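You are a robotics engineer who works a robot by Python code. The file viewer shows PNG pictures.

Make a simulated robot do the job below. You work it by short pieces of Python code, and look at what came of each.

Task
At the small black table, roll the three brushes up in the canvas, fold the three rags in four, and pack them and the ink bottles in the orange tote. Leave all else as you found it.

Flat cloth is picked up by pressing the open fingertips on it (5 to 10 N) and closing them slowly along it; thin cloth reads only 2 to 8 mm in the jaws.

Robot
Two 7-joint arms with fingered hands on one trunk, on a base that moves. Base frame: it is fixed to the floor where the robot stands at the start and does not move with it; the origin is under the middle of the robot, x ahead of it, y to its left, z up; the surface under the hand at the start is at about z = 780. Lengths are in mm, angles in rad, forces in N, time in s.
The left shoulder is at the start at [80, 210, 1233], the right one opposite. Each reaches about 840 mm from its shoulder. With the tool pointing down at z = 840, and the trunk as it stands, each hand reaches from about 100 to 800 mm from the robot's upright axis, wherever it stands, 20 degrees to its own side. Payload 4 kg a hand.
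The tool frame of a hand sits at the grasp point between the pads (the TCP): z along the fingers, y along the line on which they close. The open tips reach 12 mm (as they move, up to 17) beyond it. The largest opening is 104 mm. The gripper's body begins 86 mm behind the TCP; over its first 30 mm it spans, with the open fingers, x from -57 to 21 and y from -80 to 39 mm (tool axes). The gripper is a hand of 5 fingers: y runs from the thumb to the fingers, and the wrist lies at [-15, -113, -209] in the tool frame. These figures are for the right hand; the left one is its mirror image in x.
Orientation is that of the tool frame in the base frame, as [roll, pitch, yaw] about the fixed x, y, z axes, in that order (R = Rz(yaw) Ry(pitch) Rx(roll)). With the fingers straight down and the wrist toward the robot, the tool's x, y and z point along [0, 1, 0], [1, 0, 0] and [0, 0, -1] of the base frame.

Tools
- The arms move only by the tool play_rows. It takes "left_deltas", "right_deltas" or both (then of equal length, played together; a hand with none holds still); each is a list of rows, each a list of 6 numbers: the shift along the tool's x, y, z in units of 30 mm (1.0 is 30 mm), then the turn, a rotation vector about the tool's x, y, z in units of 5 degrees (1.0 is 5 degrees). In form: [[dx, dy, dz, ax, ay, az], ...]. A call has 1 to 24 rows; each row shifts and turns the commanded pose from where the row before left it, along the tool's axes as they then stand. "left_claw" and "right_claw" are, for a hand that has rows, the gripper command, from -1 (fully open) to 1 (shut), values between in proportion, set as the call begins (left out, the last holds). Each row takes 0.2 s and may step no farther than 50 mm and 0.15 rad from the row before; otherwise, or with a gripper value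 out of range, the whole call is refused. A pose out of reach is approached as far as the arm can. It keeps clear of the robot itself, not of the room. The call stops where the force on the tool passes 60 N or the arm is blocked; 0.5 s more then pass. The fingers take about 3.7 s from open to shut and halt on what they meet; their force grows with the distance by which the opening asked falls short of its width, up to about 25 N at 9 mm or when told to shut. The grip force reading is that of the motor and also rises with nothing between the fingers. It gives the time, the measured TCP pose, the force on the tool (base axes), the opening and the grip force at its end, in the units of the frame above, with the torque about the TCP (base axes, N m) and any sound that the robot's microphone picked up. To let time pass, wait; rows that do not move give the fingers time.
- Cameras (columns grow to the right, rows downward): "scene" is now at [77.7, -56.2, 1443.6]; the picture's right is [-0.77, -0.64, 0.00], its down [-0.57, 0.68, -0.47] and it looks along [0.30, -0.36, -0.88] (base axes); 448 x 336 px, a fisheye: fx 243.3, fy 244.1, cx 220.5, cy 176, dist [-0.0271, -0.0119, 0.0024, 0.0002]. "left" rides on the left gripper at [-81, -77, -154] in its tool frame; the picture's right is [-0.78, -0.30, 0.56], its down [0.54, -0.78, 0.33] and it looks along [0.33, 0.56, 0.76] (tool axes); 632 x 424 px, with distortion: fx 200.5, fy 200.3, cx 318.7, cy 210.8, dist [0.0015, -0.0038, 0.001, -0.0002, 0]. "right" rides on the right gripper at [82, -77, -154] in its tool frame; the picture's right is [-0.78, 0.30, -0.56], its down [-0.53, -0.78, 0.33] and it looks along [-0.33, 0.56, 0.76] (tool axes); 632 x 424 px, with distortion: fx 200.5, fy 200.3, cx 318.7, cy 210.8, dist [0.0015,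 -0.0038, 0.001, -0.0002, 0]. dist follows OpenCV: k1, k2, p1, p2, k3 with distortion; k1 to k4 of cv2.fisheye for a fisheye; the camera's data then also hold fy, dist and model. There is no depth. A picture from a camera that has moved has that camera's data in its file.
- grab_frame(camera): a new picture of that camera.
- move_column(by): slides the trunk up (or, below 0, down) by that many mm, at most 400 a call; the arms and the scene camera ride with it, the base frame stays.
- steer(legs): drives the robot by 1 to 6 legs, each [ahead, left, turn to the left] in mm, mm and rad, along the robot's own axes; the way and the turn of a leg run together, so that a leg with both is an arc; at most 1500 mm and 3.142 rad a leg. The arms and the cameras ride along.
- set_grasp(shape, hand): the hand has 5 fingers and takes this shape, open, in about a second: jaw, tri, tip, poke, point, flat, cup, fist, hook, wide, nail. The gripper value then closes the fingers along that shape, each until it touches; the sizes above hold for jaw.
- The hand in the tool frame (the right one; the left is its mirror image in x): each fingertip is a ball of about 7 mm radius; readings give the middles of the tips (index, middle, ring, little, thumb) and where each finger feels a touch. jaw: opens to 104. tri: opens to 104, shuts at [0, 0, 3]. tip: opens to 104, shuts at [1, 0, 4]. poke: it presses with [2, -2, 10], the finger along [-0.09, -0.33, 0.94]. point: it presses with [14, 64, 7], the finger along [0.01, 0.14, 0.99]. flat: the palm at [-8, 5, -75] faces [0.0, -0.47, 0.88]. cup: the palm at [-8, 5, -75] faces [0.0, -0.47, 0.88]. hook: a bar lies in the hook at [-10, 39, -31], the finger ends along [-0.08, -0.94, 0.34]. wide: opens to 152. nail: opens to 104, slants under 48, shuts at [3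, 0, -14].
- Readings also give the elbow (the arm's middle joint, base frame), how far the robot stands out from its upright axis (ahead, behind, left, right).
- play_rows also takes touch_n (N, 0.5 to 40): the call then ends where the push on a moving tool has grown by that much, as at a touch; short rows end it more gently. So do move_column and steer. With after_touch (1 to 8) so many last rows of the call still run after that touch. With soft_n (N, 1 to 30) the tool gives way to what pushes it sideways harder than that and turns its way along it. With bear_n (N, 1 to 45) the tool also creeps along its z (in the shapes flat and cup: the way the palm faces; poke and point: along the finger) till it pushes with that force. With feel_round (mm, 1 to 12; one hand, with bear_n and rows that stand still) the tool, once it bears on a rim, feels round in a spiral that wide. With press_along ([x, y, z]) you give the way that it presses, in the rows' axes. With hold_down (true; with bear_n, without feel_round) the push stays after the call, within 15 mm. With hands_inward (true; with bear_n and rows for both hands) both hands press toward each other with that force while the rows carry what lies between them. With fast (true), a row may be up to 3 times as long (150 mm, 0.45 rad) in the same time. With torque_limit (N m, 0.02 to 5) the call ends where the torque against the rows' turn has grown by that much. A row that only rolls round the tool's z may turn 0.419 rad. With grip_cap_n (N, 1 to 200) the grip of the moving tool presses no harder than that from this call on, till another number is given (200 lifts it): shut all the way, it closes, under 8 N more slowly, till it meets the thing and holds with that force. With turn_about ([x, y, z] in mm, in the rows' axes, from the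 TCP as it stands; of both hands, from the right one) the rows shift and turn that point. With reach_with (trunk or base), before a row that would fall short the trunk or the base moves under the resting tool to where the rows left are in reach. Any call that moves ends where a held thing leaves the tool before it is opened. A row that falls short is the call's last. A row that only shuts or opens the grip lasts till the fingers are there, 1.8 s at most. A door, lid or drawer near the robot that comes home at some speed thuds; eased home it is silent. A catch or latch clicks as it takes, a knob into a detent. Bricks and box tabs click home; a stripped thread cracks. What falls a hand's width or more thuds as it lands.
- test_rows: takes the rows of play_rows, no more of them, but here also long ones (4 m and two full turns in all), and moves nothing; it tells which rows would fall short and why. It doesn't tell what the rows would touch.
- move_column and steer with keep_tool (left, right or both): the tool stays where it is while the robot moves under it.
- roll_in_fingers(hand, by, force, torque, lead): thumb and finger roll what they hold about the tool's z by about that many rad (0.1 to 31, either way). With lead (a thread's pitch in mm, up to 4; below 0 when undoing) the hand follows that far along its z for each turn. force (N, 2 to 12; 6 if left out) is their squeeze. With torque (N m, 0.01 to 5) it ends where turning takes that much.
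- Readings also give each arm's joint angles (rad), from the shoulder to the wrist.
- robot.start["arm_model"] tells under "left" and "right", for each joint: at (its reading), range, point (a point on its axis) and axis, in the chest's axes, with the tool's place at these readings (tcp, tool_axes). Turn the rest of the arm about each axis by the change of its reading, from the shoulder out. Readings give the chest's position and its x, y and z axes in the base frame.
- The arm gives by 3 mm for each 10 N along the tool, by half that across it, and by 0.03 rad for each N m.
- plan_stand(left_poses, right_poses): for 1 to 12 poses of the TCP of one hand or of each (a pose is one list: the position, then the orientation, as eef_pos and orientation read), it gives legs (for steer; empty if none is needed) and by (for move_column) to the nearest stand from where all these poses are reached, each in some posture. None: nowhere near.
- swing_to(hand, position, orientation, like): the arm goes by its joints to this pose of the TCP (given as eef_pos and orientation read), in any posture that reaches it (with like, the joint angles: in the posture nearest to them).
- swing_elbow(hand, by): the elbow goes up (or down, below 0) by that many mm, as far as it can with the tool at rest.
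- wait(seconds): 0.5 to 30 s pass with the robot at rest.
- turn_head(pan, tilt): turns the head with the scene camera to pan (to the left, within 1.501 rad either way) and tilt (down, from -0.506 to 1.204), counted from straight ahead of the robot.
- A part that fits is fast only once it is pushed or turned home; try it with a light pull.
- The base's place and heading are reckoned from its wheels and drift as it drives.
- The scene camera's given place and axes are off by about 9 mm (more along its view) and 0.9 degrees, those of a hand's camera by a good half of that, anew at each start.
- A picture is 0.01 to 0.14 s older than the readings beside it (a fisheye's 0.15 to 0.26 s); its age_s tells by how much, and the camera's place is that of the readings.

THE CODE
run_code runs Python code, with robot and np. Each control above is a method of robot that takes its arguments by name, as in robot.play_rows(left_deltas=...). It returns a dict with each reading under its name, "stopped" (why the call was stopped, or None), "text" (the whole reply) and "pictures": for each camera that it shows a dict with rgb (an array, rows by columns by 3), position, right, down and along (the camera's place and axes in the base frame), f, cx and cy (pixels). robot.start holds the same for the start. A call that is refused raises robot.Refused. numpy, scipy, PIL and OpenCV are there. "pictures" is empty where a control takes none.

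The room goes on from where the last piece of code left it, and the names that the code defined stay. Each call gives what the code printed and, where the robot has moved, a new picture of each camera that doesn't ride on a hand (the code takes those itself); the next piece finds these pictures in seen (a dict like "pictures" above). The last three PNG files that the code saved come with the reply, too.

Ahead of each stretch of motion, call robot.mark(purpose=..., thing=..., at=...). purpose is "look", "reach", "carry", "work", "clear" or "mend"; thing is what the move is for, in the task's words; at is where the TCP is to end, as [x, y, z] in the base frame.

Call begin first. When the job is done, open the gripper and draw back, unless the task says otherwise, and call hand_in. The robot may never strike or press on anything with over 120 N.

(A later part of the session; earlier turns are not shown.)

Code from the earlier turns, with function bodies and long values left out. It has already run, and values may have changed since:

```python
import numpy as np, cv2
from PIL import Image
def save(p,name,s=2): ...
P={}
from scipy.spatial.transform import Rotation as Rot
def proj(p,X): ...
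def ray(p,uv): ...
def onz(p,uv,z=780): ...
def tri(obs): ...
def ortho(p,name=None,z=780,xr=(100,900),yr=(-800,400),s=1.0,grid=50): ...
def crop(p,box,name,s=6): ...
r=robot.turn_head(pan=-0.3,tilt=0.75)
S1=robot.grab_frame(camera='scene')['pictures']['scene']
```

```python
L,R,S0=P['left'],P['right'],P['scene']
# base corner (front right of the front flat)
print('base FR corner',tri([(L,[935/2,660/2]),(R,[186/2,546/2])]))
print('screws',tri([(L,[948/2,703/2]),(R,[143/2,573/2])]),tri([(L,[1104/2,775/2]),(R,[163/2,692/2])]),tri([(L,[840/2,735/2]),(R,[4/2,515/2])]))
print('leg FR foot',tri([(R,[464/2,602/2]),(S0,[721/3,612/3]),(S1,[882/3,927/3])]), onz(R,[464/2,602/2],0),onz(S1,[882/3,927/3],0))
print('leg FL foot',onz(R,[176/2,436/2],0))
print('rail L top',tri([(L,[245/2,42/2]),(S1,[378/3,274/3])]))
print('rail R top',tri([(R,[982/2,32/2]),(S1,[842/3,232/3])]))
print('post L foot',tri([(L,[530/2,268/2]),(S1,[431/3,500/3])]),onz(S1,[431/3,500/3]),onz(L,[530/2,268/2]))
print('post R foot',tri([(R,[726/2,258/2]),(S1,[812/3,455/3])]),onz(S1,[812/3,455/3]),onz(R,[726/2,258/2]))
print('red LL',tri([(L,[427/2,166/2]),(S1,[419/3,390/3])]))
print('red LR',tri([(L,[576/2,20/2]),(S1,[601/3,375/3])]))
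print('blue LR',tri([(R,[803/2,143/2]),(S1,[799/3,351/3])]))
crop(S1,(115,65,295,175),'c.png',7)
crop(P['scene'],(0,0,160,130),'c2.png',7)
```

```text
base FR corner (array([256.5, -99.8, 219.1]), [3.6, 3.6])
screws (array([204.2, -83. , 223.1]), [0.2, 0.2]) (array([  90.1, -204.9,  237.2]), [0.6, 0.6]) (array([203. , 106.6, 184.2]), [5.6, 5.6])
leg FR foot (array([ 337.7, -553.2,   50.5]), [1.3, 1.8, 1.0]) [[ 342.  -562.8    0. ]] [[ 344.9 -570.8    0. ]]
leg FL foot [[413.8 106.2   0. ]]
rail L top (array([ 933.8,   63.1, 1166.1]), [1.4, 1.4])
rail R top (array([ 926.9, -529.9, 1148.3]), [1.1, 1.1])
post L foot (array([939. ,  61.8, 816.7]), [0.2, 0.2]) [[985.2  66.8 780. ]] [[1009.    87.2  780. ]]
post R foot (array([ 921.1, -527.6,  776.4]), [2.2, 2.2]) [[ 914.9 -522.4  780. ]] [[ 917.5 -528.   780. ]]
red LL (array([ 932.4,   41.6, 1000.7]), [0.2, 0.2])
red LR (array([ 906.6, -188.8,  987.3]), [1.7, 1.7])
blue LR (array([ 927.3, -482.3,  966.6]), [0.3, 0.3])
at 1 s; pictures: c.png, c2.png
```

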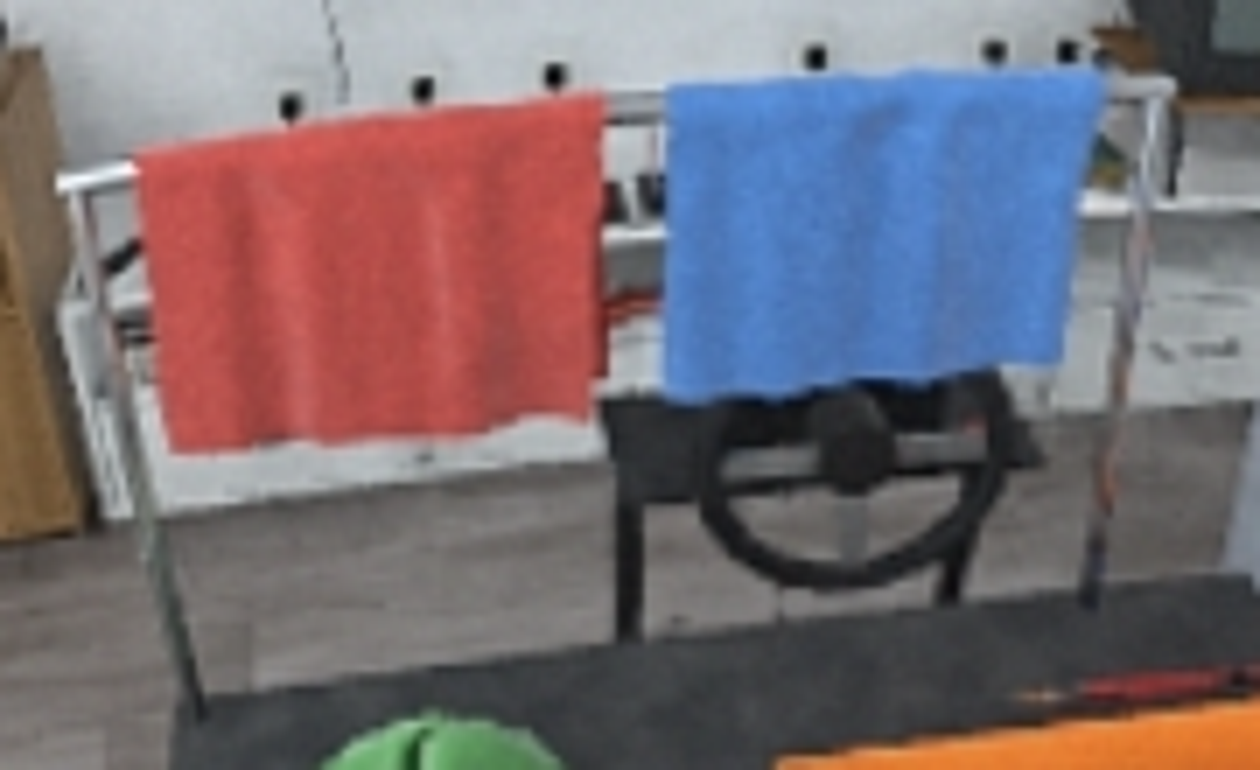

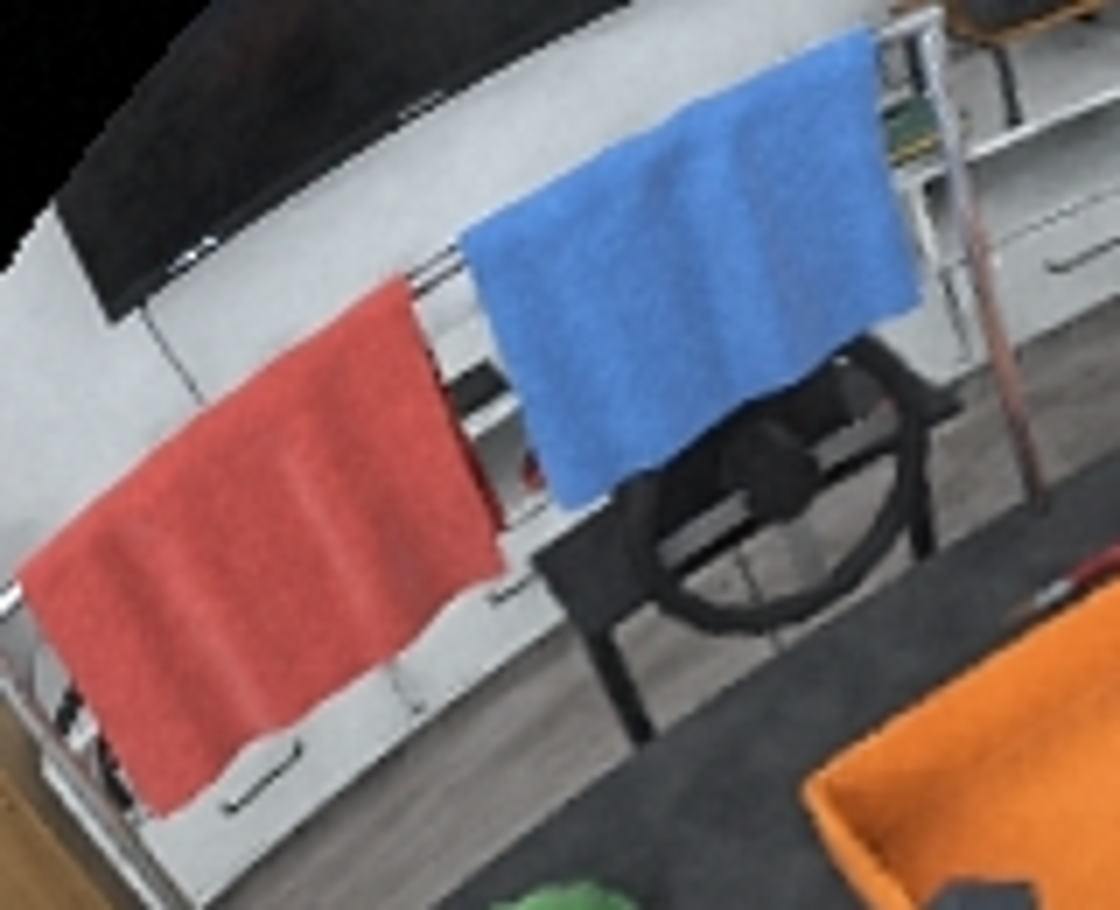

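```python
from scipy.interpolate import CubicSpline, PchipInterpolator
from scipy.optimize import least_squares
from scipy.spatial.transform import Slerp
ST=dict(r)
def upd(r):
    global ST
    ST=dict(ST); ST.update({k:v for k,v in r.items() if k!='pictures'}); return r
def pose(h):
    return np.array(ST[h+'_eef_pos'],float), Rot.from_euler('xyz',ST[h+'_orientation'])
R0=Rot.from_matrix(np.array([[0,1,0],[1,0,0],[0,0,-1]],float).T)
def ori(yaw=0,pitch=0,roll=0):
    # degrees. yaw: finger side turns left; pitch>0: wrist goes back/down (fingers point ahead); roll>0: tool z points to the left
    return Rot.from_euler('z',yaw,degrees=True)*Rot.from_euler('x',roll,degrees=True)*Rot.from_euler('y',-pitch,degrees=True)*R0
def claw(mm,full=104.): return float(np.clip(1-2*mm/full,-1,1))
def to_rows(p0,r0,PS,RS):
    rows=[];p=p0;rr=r0
    for q,s in zip(PS,RS):
        d=rr.inv().apply(q-p)/30; a=(rr.inv()*s).as_rotvec()/np.radians(5)
        rows.append([float(x) for x in np.r_[d,a]]); p=q; rr=s
    return rows
def curve(p0,r0,wps,N=400):
    Pp=[p0]+[np.array(w[0],float) for w in wps]; Rr=[r0]
    for w in wps: Rr.append(w[1] if len(w)>1 and w[1] is not None else Rr[-1])
    d=[0]
    for i in range(1,len(Pp)): d.append(d[-1]+max(np.linalg.norm(Pp[i]-Pp[i-1]),(Rr[i-1].inv()*Rr[i]).magnitude()*300,1e-3))
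    d=np.array(d); f=PchipInterpolator(d,np.array(Pp)); sl=Slerp(d,Rot.concatenate(Rr))
    return f,sl,d
def ease(n,a=0.25,b=0.3):
    t=(np.arange(n)+0.5)/n
    v=np.minimum(1,np.minimum(0.25+0.75*t/max(a,1e-6),0.2+0.8*(1-t)/max(b,1e-6)))
    return np.cumsum(v)/v.sum()
def plan(h,wps,n=None,step=40,start=None,a=0.25,b=0.3):
    p0,r0=start or pose(h); f,sl,d=curve(p0,r0,wps)
    auto=n is None
    if auto: n=max(2,int(np.ceil(d[-1]/step)))
    while True:
        s=np.minimum(ease(n,a,b)*d[-1],d[-1]); rows=to_rows(p0,r0,f(s),sl(s)); A=np.array(rows)
        if not auto or (np.linalg.norm(A[:,:3],axis=1).max()*30<=min(step*1.001,49) and np.linalg.norm(A[:,3:],axis=1).max()*np.radians(5)<=0.147): return rows
        n+=1
def brief(r):
    s='t=%.1f stopped=%s'%(r['time_s'],r['stopped'])
    for h in ['left','right']:
        s+='\n %s %s %s F%s gap %s gf %s q%s el%s'%(h,r[h+'_eef_pos'],r[h+'_orientation'],r[h+'_wrist_force'],r[h+'_finger_gap'],r[h+'_finger_force'],r[h+'_joint angles'],r[h+'_elbow'])
    known=('time_s','left_eef','left_ori','left_wrist','left_mom','left_finger_','left_shape','left_fingertips','left_joint','left_elbow','right_eef','right_ori','right_wrist','right_mom','right_finger_','right_shape','right_fingertips','right_joint','right_elbow','trunk travel','robot x','stands out','chest','head pan')
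    for l in r['text'].split('\n'):
        if l.strip() and not l.startswith(known): s+='\n  # '+l
    s+='\n base %s chest z %s'%(r['robot x, y, heading'],r['chest position'][2])
    print(s)
def play(Lr=None,Rr=None,lc=None,rc=None,quiet=False,**kw):
    n=max(len(Lr or []),len(Rr or [])); out=None
    k=int(np.ceil(n/24)); m=int(np.ceil(n/k))
    for i in range(0,n,m):
        a=dict(kw)
        if Lr: a['left_deltas']=Lr[i:i+m]
        if Rr: a['right_deltas']=Rr[i:i+m]
        if lc is not None: a['left_claw']=lc
        if rc is not None: a['right_claw']=rc
        out=upd(robot.play_rows(**a))
        if out['stopped']: break
    if not quiet or out['stopped']: brief(out)
    return out
def both(Lw=None,Rw=None,step=40,n=None,a=0.25,b=0.3):
    if n is None: n=max(len(plan(h,w,step=step,a=a,b=b)) for h,w in (('left',Lw),('right',Rw)) if w)
    return (plan('left',Lw,n=n,a=a,b=b) if Lw else None),(plan('right',Rw,n=n,a=a,b=b) if Rw else None)
def go(Lw=None,Rw=None,step=40,n=None,a=0.25,b=0.3,**kw):
    Lr,Rr=both(Lw,Rw,step,n,a,b); return play(Lr,Rr,**kw)
def test(Lw=None,Rw=None,step=40):
    Lr,Rr=both(Lw,Rw,step)
    if len(Lr or Rr)>24: Lr,Rr=both(Lw,Rw,n=24)
    a={}
    if Lr:a['left_deltas']=Lr
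    if Rr:a['right_deltas']=Rr
    t=robot.test_rows(**a); print(t['text']); return t
Z=lambda n:[[0.]*6 for _ in range(n)]
LOG=[]
def snap(c,name=None,s=2):
    p=robot.grab_frame(camera=c)['pictures'][c]
    p=dict(p); p['cam']=c; p['st']=dict(ST); LOG.append(p)
    if name: save(p,name,s)
    return p
for c in P: P[c]['cam']=c; P[c]['st']=dict(robot.start); LOG.append(P[c])
S1['cam']='scene'; S1['st']=dict(ST); LOG.append(S1)
AM=robot.start['arm_model']
def fk(h,q,full=False):
    m=AM[h]; Rm=np.eye(3); t=np.zeros(3); pts=[]
    for i in range(7):
        ax=np.array(m['axis'][i]); ax=ax/np.linalg.norm(ax); pt=np.array(m['point'][i])
        pts.append(Rm@pt+t)
        Ri=Rot.from_rotvec(ax*(q[i]-m['at'][i])).as_matrix()
        t=t+Rm@(pt-Ri@pt); Rm=Rm@Ri
    p=Rm@np.array(m['tcp'])+t; A=Rm@np.array(m['tool_axes']).T
    return (p,A,pts) if full else (p,A)
def ik(h,p,Rr,base=None,zc=None,q0=None):
    base=base if base is not None else ST['robot x, y, heading']; zc=zc or ST['chest position'][2]
    Rb=Rot.from_euler('z',base[2]); pc=Rb.inv().apply(np.array(p,float)-[base[0]+5,base[1]-1,zc]); Rc=(Rb.inv()*Rr)
    rg=np.array(AM[h]['range']); q0=np.array(q0 if q0 is not None else ST[h+'_joint angles'])
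    def res(q):
        a,A=fk(h,q); return np.r_[a-pc,(Rot.from_matrix(A)*Rc.inv()).as_rotvec()*300,0.5*(q-q0),0.5*((q-rg.mean(1))/(rg[:,1]-rg[:,0])*2)**4*3]
    s=least_squares(res,np.clip(q0,rg[:,0]+.03,rg[:,1]-.03),bounds=(rg[:,0]+.02,rg[:,1]-.02))
    e=np.linalg.norm(s.fun[:6]); el=Rb.apply(fk(h,s.x,True)[2][3])+[base[0]+5,base[1]-1,zc]
    return round(float(e),1),np.round(s.x,2),np.round(el)
PSI=np.radians(-5.9); TO=np.array([392,142.]); U=np.array([np.cos(PSI),np.sin(PSI)]); V=np.array([-np.sin(PSI),np.cos(PSI)])
def T(u,v,z=780): return np.r_[TO+u*U+v*V,z]
def UV(p): d=np.array(p)[...,:2]-TO; return np.round(np.stack([d@U,d@V],-1),1)
for nm,b in [('now',ST['robot x, y, heading']),('A',list(T(-190,-290)[:2])+[PSI]),('B',list(T(-230,-270)[:2])+[PSI])]:
    print(nm,np.round(b,2))
    print(' blue',ik('right',[371,-478,790],ori(0),b))
    print(' red',ik('right',[825,-520,790],ori(-6),b),ik('right',[825,-520,790],ori(-6),b,zc=1170))
    print(' place',ik('right',T(100,-197,790),ori(-6),b))
test(Lw=[([400,170,971],ori(-10))],Rw=[([371,-478,830],ori(0))])
print(UV(np.array([[393,-186],[640,-215],[670,42],[432,72]])))
```

```text
now [-3.5 -0.4  0. ]
 blue (0.0, array([ 1.25,  0.21, -0.29,  1.52,  0.59, -1.35, -0.98]), array([  89., -252.,  936.]))
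 red (127.3, array([ 0.47,  1.19, -0.66,  0.05,  0.98, -0.46, -0.53]), array([ 318., -343., 1106.])) (109.6, array([ 0.47,  1.27, -0.67,  0.05,  0.96, -0.55, -0.49]), array([ 326., -348., 1068.]))
 place (0.0, array([ 1.55, -0.49, -1.61,  1.6 , -0.59, -0.98,  0.18]), array([ 58., -71., 967.]))
A [ 1.7320e+02 -1.2693e+02 -1.0000e-01]
 blue (0.0, array([ 1.08, -0.46,  0.15,  2.04,  0.69, -1.44, -1.35]), array([ 181., -203.,  972.]))
 red (0.0, array([ 0.49,  0.91, -0.78,  0.61,  0.66, -0.74, -0.1 ]), array([ 415., -483., 1037.])) (0.0, array([ 0.55,  0.94, -0.79,  0.8 ,  0.63, -0.92, -0.02]), array([ 411., -498.,  983.]))
 place (0.0, array([ 0.72, -0.4 , -1.64,  1.63, -0.91, -1.26,  0.96]), array([ 142., -273.,  956.]))
B [ 1.3546e+02 -1.0293e+02 -1.0000e-01]
 blue (0.0, array([ 1.12, -0.32,  0.01,  1.97,  0.61, -1.44, -1.25]), array([ 159., -212.,  954.]))
 red (1.3, array([ 0.29,  1.15, -0.65,  0.05,  0.92, -0.58, -0.44]), array([ 439., -433., 1095.])) (0.0, array([ 0.42,  1.11, -0.73,  0.42,  0.77, -0.8 , -0.2 ]), array([ 417., -462., 1024.]))
 place (0.0, array([ 0.84, -0.38, -1.63,  1.64, -0.84, -1.2 ,  0.82]), array([ 116., -242.,  954.]))
every row is in reach
left fingertips at the last pose, as now bent (base frame): [[455.0, 155.0, 968.0], [459.0, 171.0, 967.0], [463.0, 188.0, 971.0], [463.0, 203.0, 990.0], [341.0, 181.0, 969.0]]
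right fingertips at the last pose, as now bent (base frame): [[428.0, -472.0, 828.0], [429.0, -489.0, 827.0], [429.0, -506.0, 831.0], [427.0, -521.0, 850.0], [311.0, -478.0, 829.0]]
[[  34.7 -326.2]
 [ 283.4 -329.6]
 [ 286.8  -70.9]
 [  47.   -65.5]]
at 1 s; pictures: scene
```

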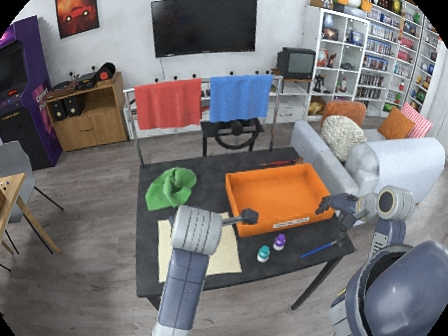

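```python
robot.mark(purpose='reach',thing='blue brush',at=[371,-478,825])
r=upd(robot.set_grasp(shape='nail',hand='right')); print(r['right_fingertips'],r['right_finger_gap'])
r=go(Lw=[([420,170,960],ori(-10))],Rw=[([371,-478,830],ori(0))],n=13,rc=claw(26))
print(r['right_fingertips'])
R1=snap('right','right.png'); L1=snap('left','left.png')
ortho(R1,'o.png',z=785,xr=(300,560),yr=(-620,-220),s=3,grid=20)
```

```text
[[-0.3, 58.3, 1.9], [-8.8, -2.9, -43.7], [-23.8, -7.5, -50.8], [-37.7, -9.0, -56.2], [-0.5, -58.9, 2.0]] 97.8
t=6.4 stopped=None
 left [419.0, 170.6, 960.9] [-3.14, 0.002, 1.394] F[0.3, 1.2, -0.6] gap 103.7 gf 0.0 q[-0.747, 0.286, 0.808, 2.199, -0.035, -1.772, -0.3] el[122.0, 151.0, 941.0]
 right [370.2, -477.7, 831.2] [-3.14, -0.002, 1.573] F[-0.1, 0.4, 0.2] gap 26.5 gf 0.1 q[1.552, 0.286, -0.658, 1.625, 0.663, -1.415, -0.833] el[69.0, -280.0, 940.0]
  # left joints allow a turn about the tool's z of: [0.698, -3.84]
  # right joints allow a turn about the tool's z of: [2.269, -2.793]
 base [-3.5, -0.4, 0.002] chest z 1232.5
[[2.5, 20.0, -14.2], [-10.1, -3.9, -46.5], [-25.3, -7.2, -54.9], [-35.7, -8.2, -62.2], [1.3, -21.2, -14.6]]
at 6 s; pictures: scene, right.png, left.png, o.png
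```

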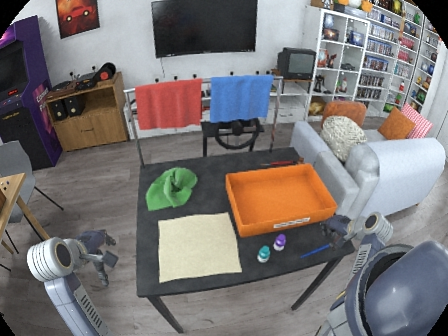

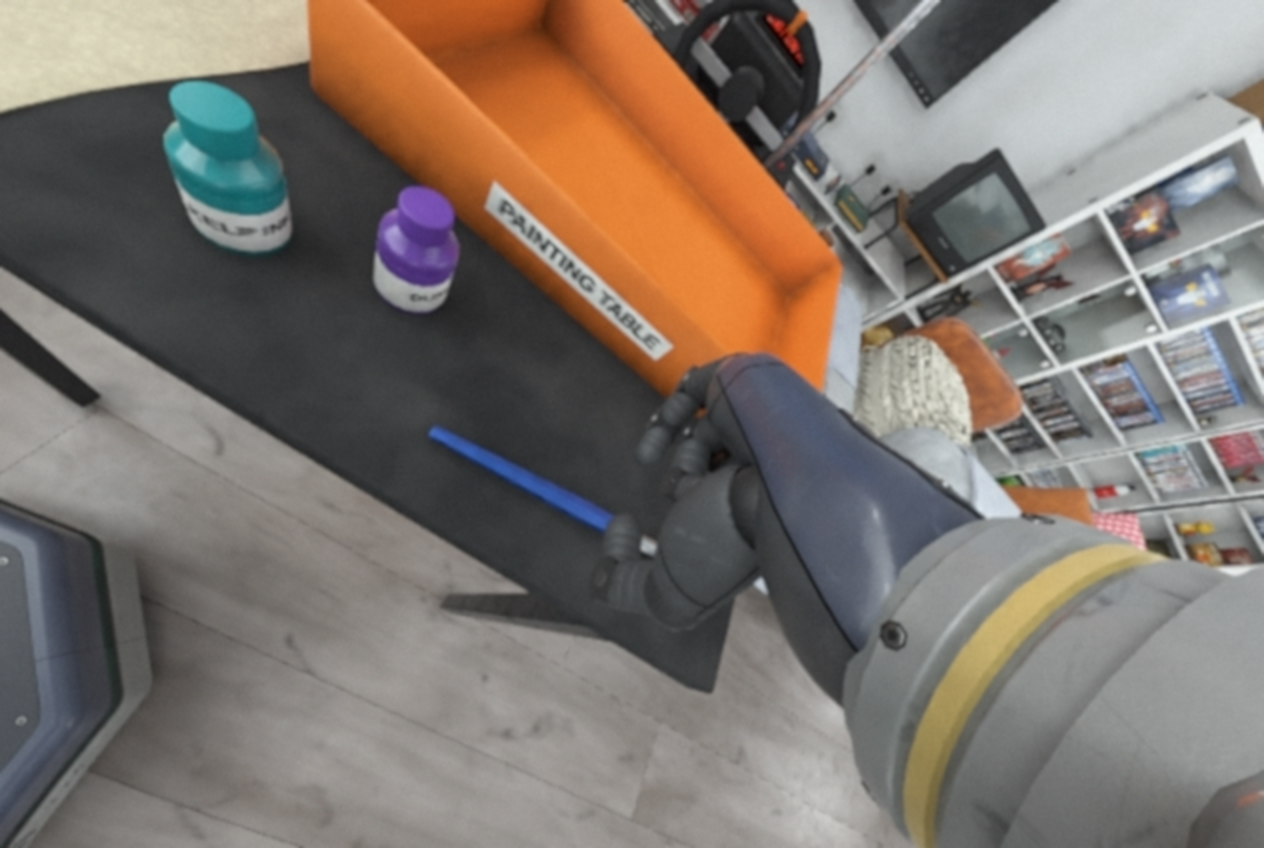

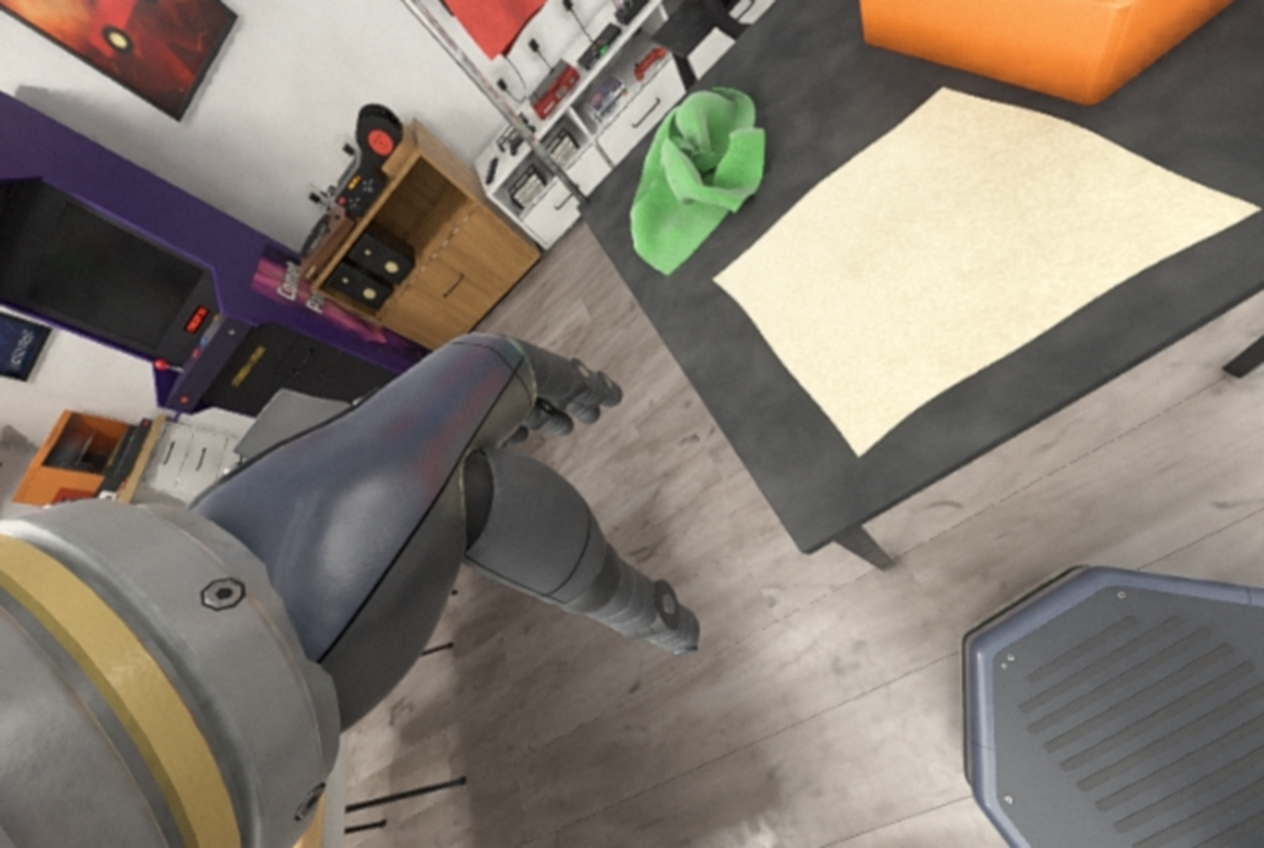

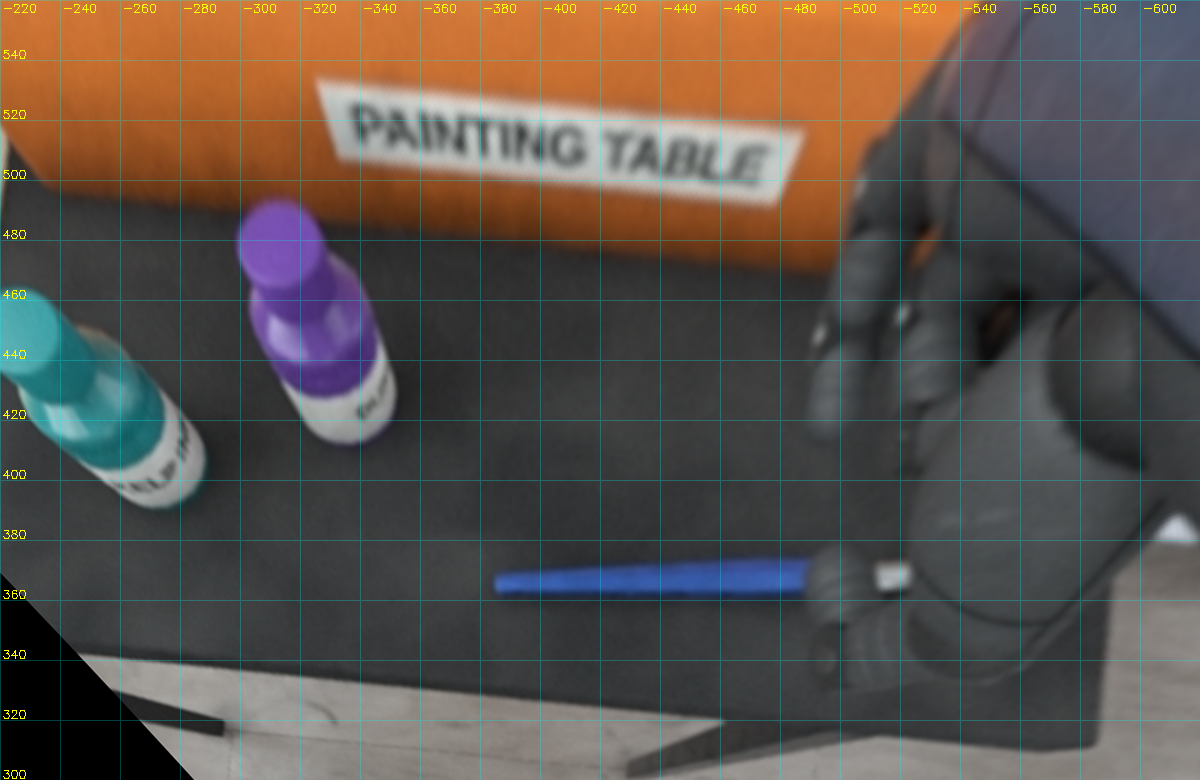

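```python
def tips_world(h,st=None):
    st=st or ST
    return Rot.from_euler('xyz',st[h+'_orientation']).apply(np.array(st[h+'_fingertips']))+st[h+'_eef_pos']
def overlay(p,pts,box,name,s=6,rad=7):
    im=np.array(Image.fromarray(p['rgb']).crop(box).resize(((box[2]-box[0])*s,(box[3]-box[1])*s),Image.BICUBIC))
    for X in pts:
        uv=proj(p,X)[0]; d=np.dot(np.array(X)-p['position'],p['along'])
        c=(int((uv[0]+.5-box[0])*s),int((uv[1]+.5-box[1])*s))
        cv2.circle(im,c,max(2,int(rad*p['f']/d*s)),(255,255,0),1); cv2.circle(im,c,2,(255,0,0),-1)
    Image.fromarray(im).save(name)
overlay(R1,tips_world('right'),(260,160,400,330),'c.png')
overlay(L1,tips_world('left'),(240,160,380,340),'c2.png')
print('brush end',tri([(R1,[431/2,432/2]),(P['right'],[493/2,502/2])]))
print('label',tri([(R1,[497/2,181/2]),(P['right'],[527/2,346/2])]),tri([(R1,[497/2,181/2]),(P['left'],[1050/2,228/2])]))
print('canvas FR',tri([(L1,[1261/2,208/2]),(P['left'],[931/2,509/2])]),tri([(L1,[1261/2,208/2]),(P['right'],[260/2,351/2])]))
print('canvas BR',tri([(L1,[944/2,87/2]),(P['left'],[792/2,277/2])]))
print('canvas BL',tri([(L1,[713/2,279/2]),(P['right'],[241/2,10/2])]))
S2=snap('scene')
a=ortho(S2,xr=(350,750),yr=(-300,160),s=1.5);b=ortho(L1,xr=(350,750),yr=(-300,160),s=1.5)
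Image.fromarray(np.hstack([a,b])).save('o.png')
```

```text
brush end (array([ 368.6, -385.3,  773.5]), [0.1, 0.1])
label (array([ 496.6, -337.1,  815.6]), [1.0, 1.0]) (array([ 504.2, -339.2,  816.5]), [5.5, 5.5])
canvas FR (array([ 392.1, -183.8,  785.7]), [1.0, 1.0]) (array([ 390. , -188.2,  778.9]), [4.4, 4.4])
canvas BR (array([ 633. , -215.1,  784.8]), [0.7, 0.7])
canvas BL (array([666.2,  40.9, 775.4]), [6.3, 6.3])
at 6 s; pictures: c.png, c2.png, o.png
```

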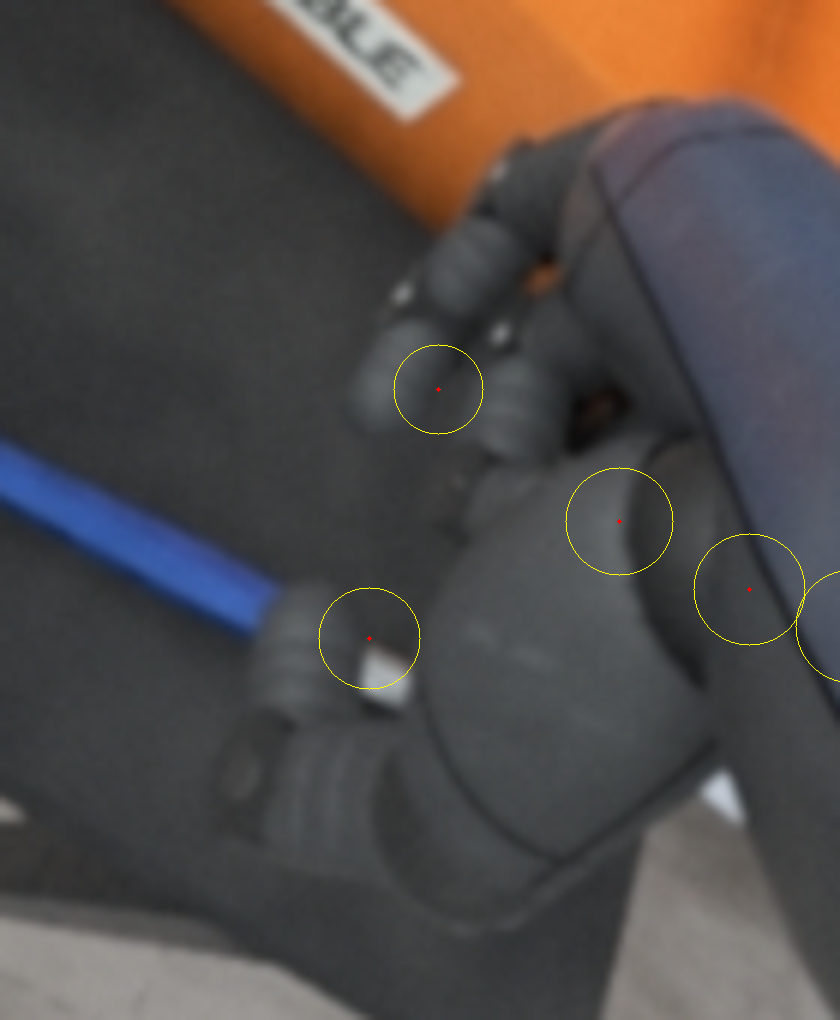

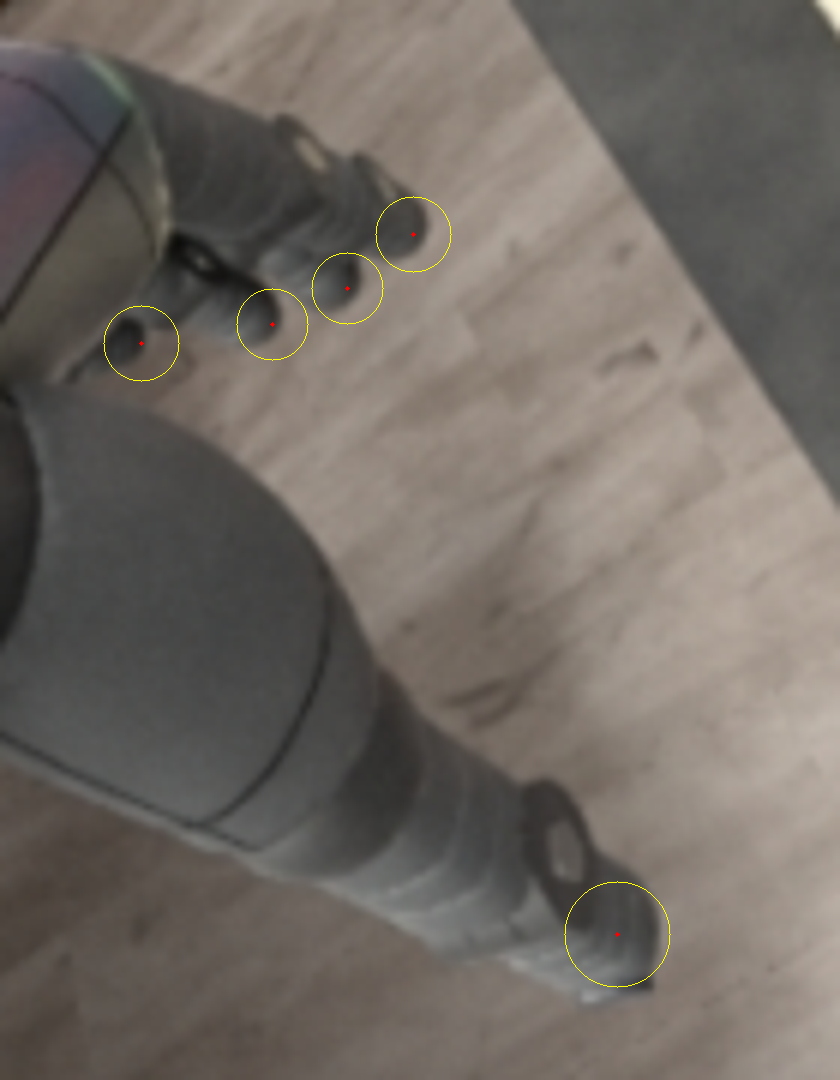

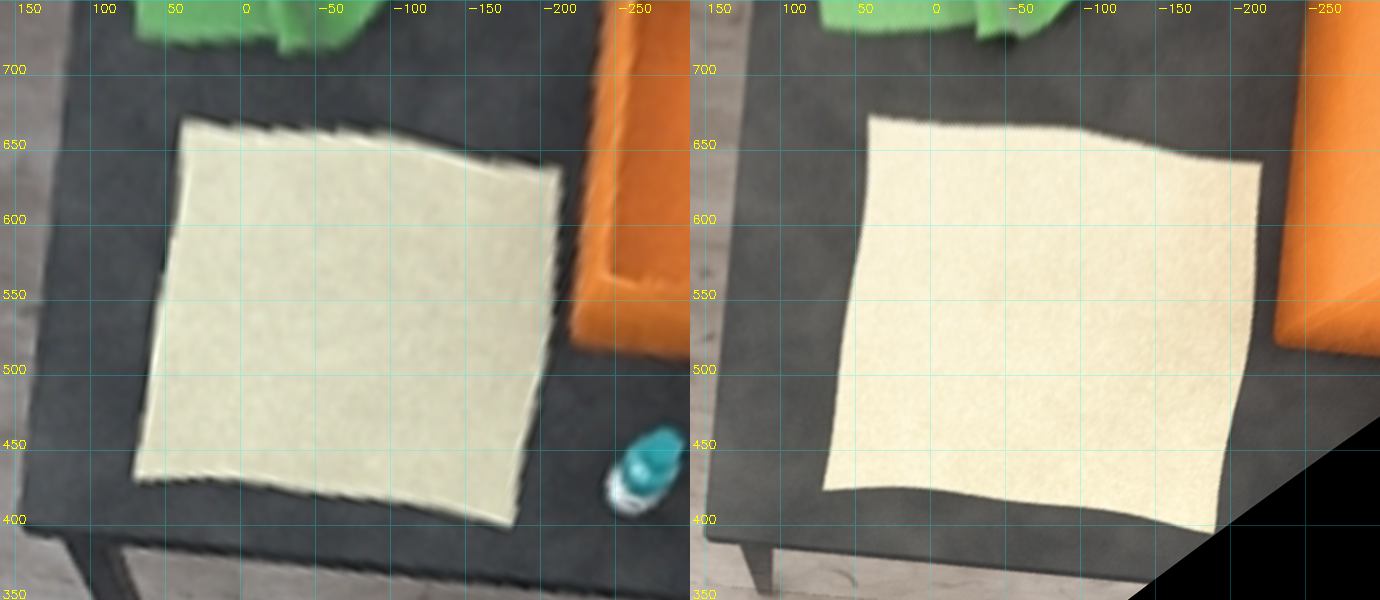

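```python
overlay(P['right'],tips_world('right',robot.start),(260,160,400,340),'c.png')
im=R1['rgb'].astype(float); im=(255*(im/255)**0.6).astype(np.uint8); Q=dict(R1); Q['rgb']=im
overlay(Q,tips_world('right'),(280,190,360,320),'c2.png',s=8)
```

```text
at 6 s; pictures: c.png, c2.png
```

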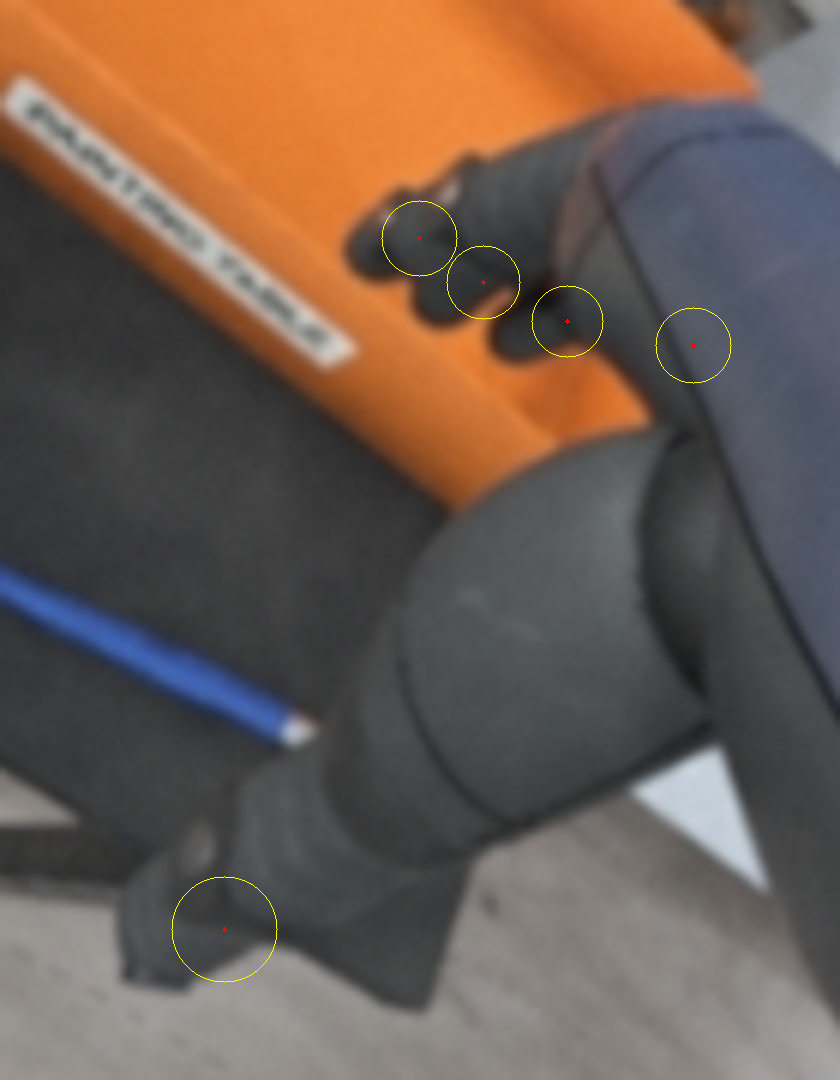

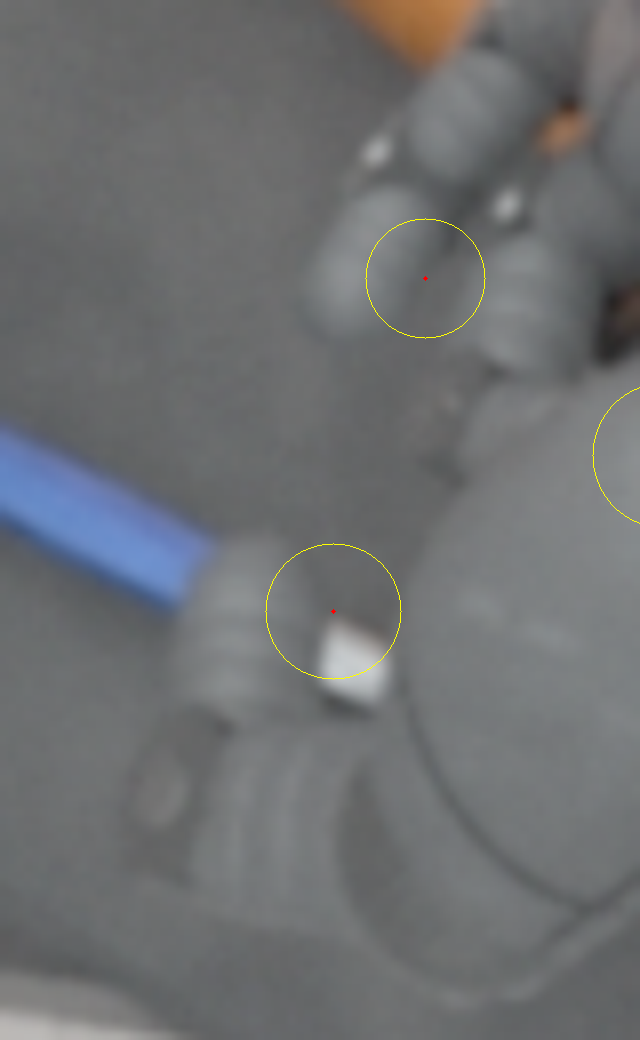

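```python
CAL={c:np.zeros(6) for c in ['left','right','scene']}
def corr(p,c=None):
    c=CAL[p['cam']] if c is None else c
    raw=p.get('raw') or {k:np.array(p[k]) for k in ['position','right','down','along']}
    A=np.array([raw['right'],raw['down'],raw['along']]).T
    B=A@Rot.from_rotvec(c[3:]).as_matrix()
    q=dict(p); q['raw']=raw; q['position']=raw['position']+A@c[:3]; q['right'],q['down'],q['along']=B.T
    return q
L0,Rr0,S0=P['left'],P['right'],P['scene']
def px(x,y,s): return [(x+.5)/s-.5,(y+.5)/s-.5]
def ob(p,x,y): return (p,px(x,y,3 if p['cam']=='scene' else 2))
PTS=[[ob(L0,931,509),ob(Rr0,260,351),ob(L1,1261,208),ob(S0,510,574),ob(S1,725,816)],
[ob(L0,792,277),ob(L1,944,87),ob(S1,683,636)],
[ob(L1,713,279),ob(Rr0,241,10),ob(S1,473,660)],
[ob(L1,860,457),ob(S1,478,848)],
[ob(R1,497,181),ob(Rr0,527,346),ob(L0,1050,228)],
[ob(R1,485,206),ob(Rr0,519,355),ob(L0,1046,249)],
[ob(R1,672,346),ob(Rr0,638,435),ob(S1,927,654),ob(S0,624,342)],
[ob(L0,1053,379),ob(Rr0,396,353),ob(R1,211,106),ob(S0,539,478),ob(S1,796,746)],
[ob(L0,1154,274),ob(Rr0,494,384),ob(R1,425,207),ob(S0,567,425),ob(S1,846,711)],
[ob(R1,431,432),ob(Rr0,493,502),ob(S0,650,458),ob(S1,902,771)],
[ob(L1,808,551),ob(L0,578,672),ob(S1,411,887),ob(S0,293,797)],
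[ob(R1,711,691),ob(Rr0,662,654),ob(S1,1063,750)],
[ob(L0,427,166),ob(S1,419,390),ob(L1,495,57),ob(S0,70,350)],
[ob(Rr0,803,143),ob(S1,799,351),ob(S0,394,130)]]
sift=cv2.SIFT_create(contrastThreshold=0.02)
def feats(p):
    g=cv2.resize(cv2.cvtColor(p['rgb'],cv2.COLOR_RGB2GRAY),None,fx=2,fy=2,interpolation=cv2.INTER_CUBIC)
    k,d=sift.detectAndCompute(g,None); return (np.array([x.pt for x in k])+.5)/2-.5,d
def matches(a,b,maxn=40):
    ka,da=feats(a);kb,db=feats(b); out=[]
    for m,n in cv2.BFMatcher().knnMatch(da,db,k=2):
        if m.distance<0.72*n.distance:
            o=[(a,ka[m.queryIdx]),(b,kb[m.trainIdx])]
            try: X,e=tri([(corr(p),u) for p,u in o])
            except: continue
            d=min((X-a['position'])@a['along'],(X-b['position'])@b['along'])
            if d>200 and max(e)/d<0.015 and np.linalg.norm(ka[m.queryIdx]-kb[m.trainIdx])>1.5: out.append(o)
    idx=np.random.RandomState(0).permutation(len(out))[:maxn]
    return [out[i] for i in idx]
AUTO=[]
for a,b in [(L0,L1),(Rr0,R1),(L0,Rr0),(S1,Rr0),(S1,L1),(S1,L0),(S1,R1)]:
    m=matches(a,b); print(a['cam'],b['cam'],len(m)); AUTO+=m
tw=tips_world('right',robot.start); tn=tips_world('right',R1['st']); tl=tips_world('left',L1['st'])
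KNOWN=[(Rr0,tw[0],[322.5,200.7]),(Rr0,tw[1],[333.3,208.7]),(Rr0,tw[2],[346.5,214.8]),(Rr0,tw[4],[287.2,315.7]),(R1,tn[0],[323.5,224.3]),(R1,tn[4],[310.8,266]),
(L1,tl[0],[305.3,197.3]),(L1,tl[1],[294.5,206.3]),(L1,tl[2],[280.8,212.2]),(L1,tl[4],[341.5,316.2])]
def calib(PT,KNOWN,planar=(),zt=None):
    names=['left','right','scene']
    def res(x):
        C={n:x[6*i:6*i+6] for i,n in enumerate(names)}; cache={}
        def cp(p):
            if id(p) not in cache: cache[id(p)]=corr(p,C[p['cam']])
            return cache[id(p)]
        out=[]
        for j,o in enumerate(PT):
            A=np.zeros((3,3));b=np.zeros(3);Ls=[]
            for k,(p,u) in enumerate(o):
                q=cp(p); w=RC[j][k]@np.array([q['right'],q['down'],q['along']]); M=(np.eye(3)-np.outer(w,w))/DD[j][k]**2
                A+=M;b+=M@q['position'];Ls.append((q['position'],w))
            X=np.linalg.solve(A,b)
            for oo,w in Ls:
                d=X-oo; out+=list(np.cross(d/np.linalg.norm(d),w)*200/0.6)
            if j in planar and zt: out.append((X[2]-zt)/1.5)
        for p,X,u in KNOWN: out+=list((proj(cp(p),X)[0]-u)/1.3)
        for n in names:
            s=1.8 if n=='scene' else 1
            out+=list(C[n][:3]/(4*s))+list(C[n][3:]/(0.006*s))
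        return np.array(out)
    RC=[];DD=[]
    for o in PT:
        X,_=tri([(corr(p),u) for p,u in o])
        RC.append([np.array([p['right'],p['down'],p['along']])@ray(p,u)[0] for p,u in o]); DD.append([np.linalg.norm(X-p['position']) for p,u in o])
    s=least_squares(res,np.concatenate([CAL[n] for n in names]),loss='soft_l1',x_scale=np.tile([4,4,4,.006,.006,.006],3),max_nfev=25)
    for i,n in enumerate(names): CAL[n]=s.x[6*i:6*i+6]; print(n,np.round(CAL[n][:3],1),np.round(np.degrees(CAL[n][3:]),2))
    print('med res',np.median(abs(s.fun)))
calib(PTS+AUTO,KNOWN)
for o in PTS: print(tri([(corr(p),u) for p,u in o]))
ortho(corr(R1),'o.png',z=785,xr=(300,560),yr=(-620,-220),s=3,grid=20)
```

```text
left left 40
right right 40
left right 11
scene right 40
scene left 40
scene left 24
scene right 24
left [0.4 1.6 3.9] [0.02 0.74 0.32]
right [ 7.6 -1.8 -3.8] [-0.01  0.06 -0.26]
scene [  6.9  -4.2 -17.4] [-0.38 -0.15 -0.2 ]
med res 0.3596709151109656
(array([ 389.5, -187.2,  777.6]), [2.0, 1.7, 1.7, 0.7, 1.3])
(array([ 629.2, -217.5,  781. ]), [0.6, 0.3, 0.8])
(array([665. ,  39. , 777.2]), [0.9, 2.3, 2.4])
(array([418.3,  70.6, 783.9]), [0.3, 0.3])
(array([ 501. , -340.2,  820.5]), [0.4, 1.7, 1.3])
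(array([ 498.8, -339.4,  802.7]), [0.2, 1.1, 1.0])
(array([ 487. , -477.6,  817. ]), [2.4, 1.9, 2.1, 2.2])
(array([ 414.9, -268.6,  838.1]), [0.6, 0.3, 0.7, 1.4, 1.6])
(array([ 437.2, -335.3,  838.5]), [0.5, 0.8, 0.7, 0.8, 0.2])
(array([ 370.6, -389.4,  779.6]), [0.2, 0.2, 1.0, 1.0])
(array([388.7, 145.8, 781.9]), [0.9, 1.2, 2.9, 2.7])
(array([ 316.8, -608.1,  770.6]), [1.7, 2.0, 3.0])
(array([959.5,  43.9, 986.8]), [2.1, 2.9, 0.8, 3.5])
(array([ 910.4, -479.6,  978.6]), [0.5, 1.9, 2.1])
at 6 s; pictures: o.png
```

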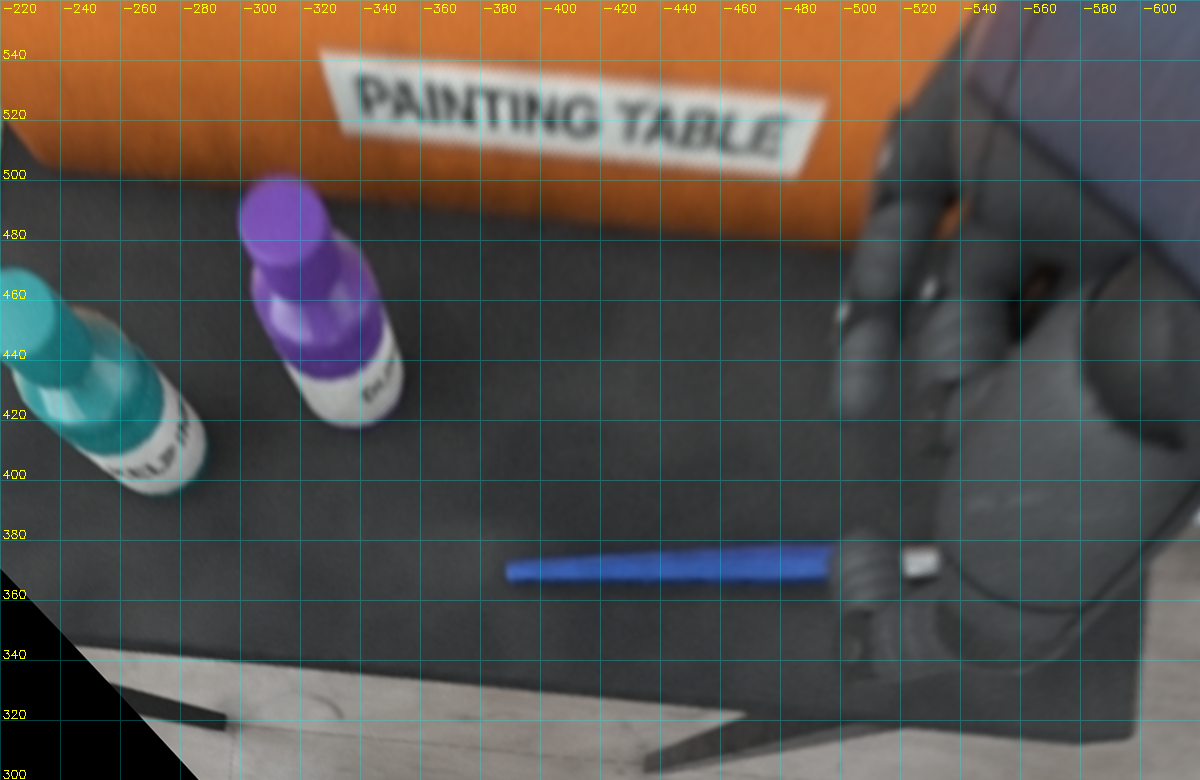

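```python
_snap=snap
def snap(c,name=None,s=2):
    p=corr(_snap(c,name,s)); LOG[-1]=p; return p
robot.mark(purpose='reach',thing='blue brush',at=[373,-484,773])
r=go(Rw=[([373,-484,779],ori(1))],n=5,quiet=True); print(r['right_eef_pos'],r['right_wrist_force'])
r=play(Rr=Z(4),bear_n=3); print(tips_world('right')[[0,4]])
R2=snap('right','right.png')
```

```text
[372.8, -484.2, 779.0] [-0.6, -0.5, 2.0]
t=8.6 stopped=None
 left [418.9, 170.6, 960.9] [-3.14, 0.002, 1.394] F[0.5, 1.2, -0.8] gap 103.7 gf 0.1 q[-0.745, 0.286, 0.808, 2.199, -0.035, -1.772, -0.3] el[123.0, 151.0, 941.0]
 right [372.8, -484.3, 778.3] [3.142, 0.005, 1.59] F[-1.2, 0.3, 2.0] gap 26.5 gf 0.1 q[1.543, 0.255, -0.649, 1.47, 0.672, -1.276, -0.965] el[70.0, -270.1, 938.0]
  # left_mean force: [0.5, 1.28, -0.64]
  # right_mean force: [-1.09, 0.14, 2.0]
  # right joints allow a turn about the tool's z of: [3.84, -2.618]
 base [-3.5, -0.4, 0.002] chest z 1232.5
[[ 392.75272567 -481.34538543  792.47917455]
 [ 351.58349134 -483.33420516  792.90195195]]
at 9 s; pictures: scene, right.png
```

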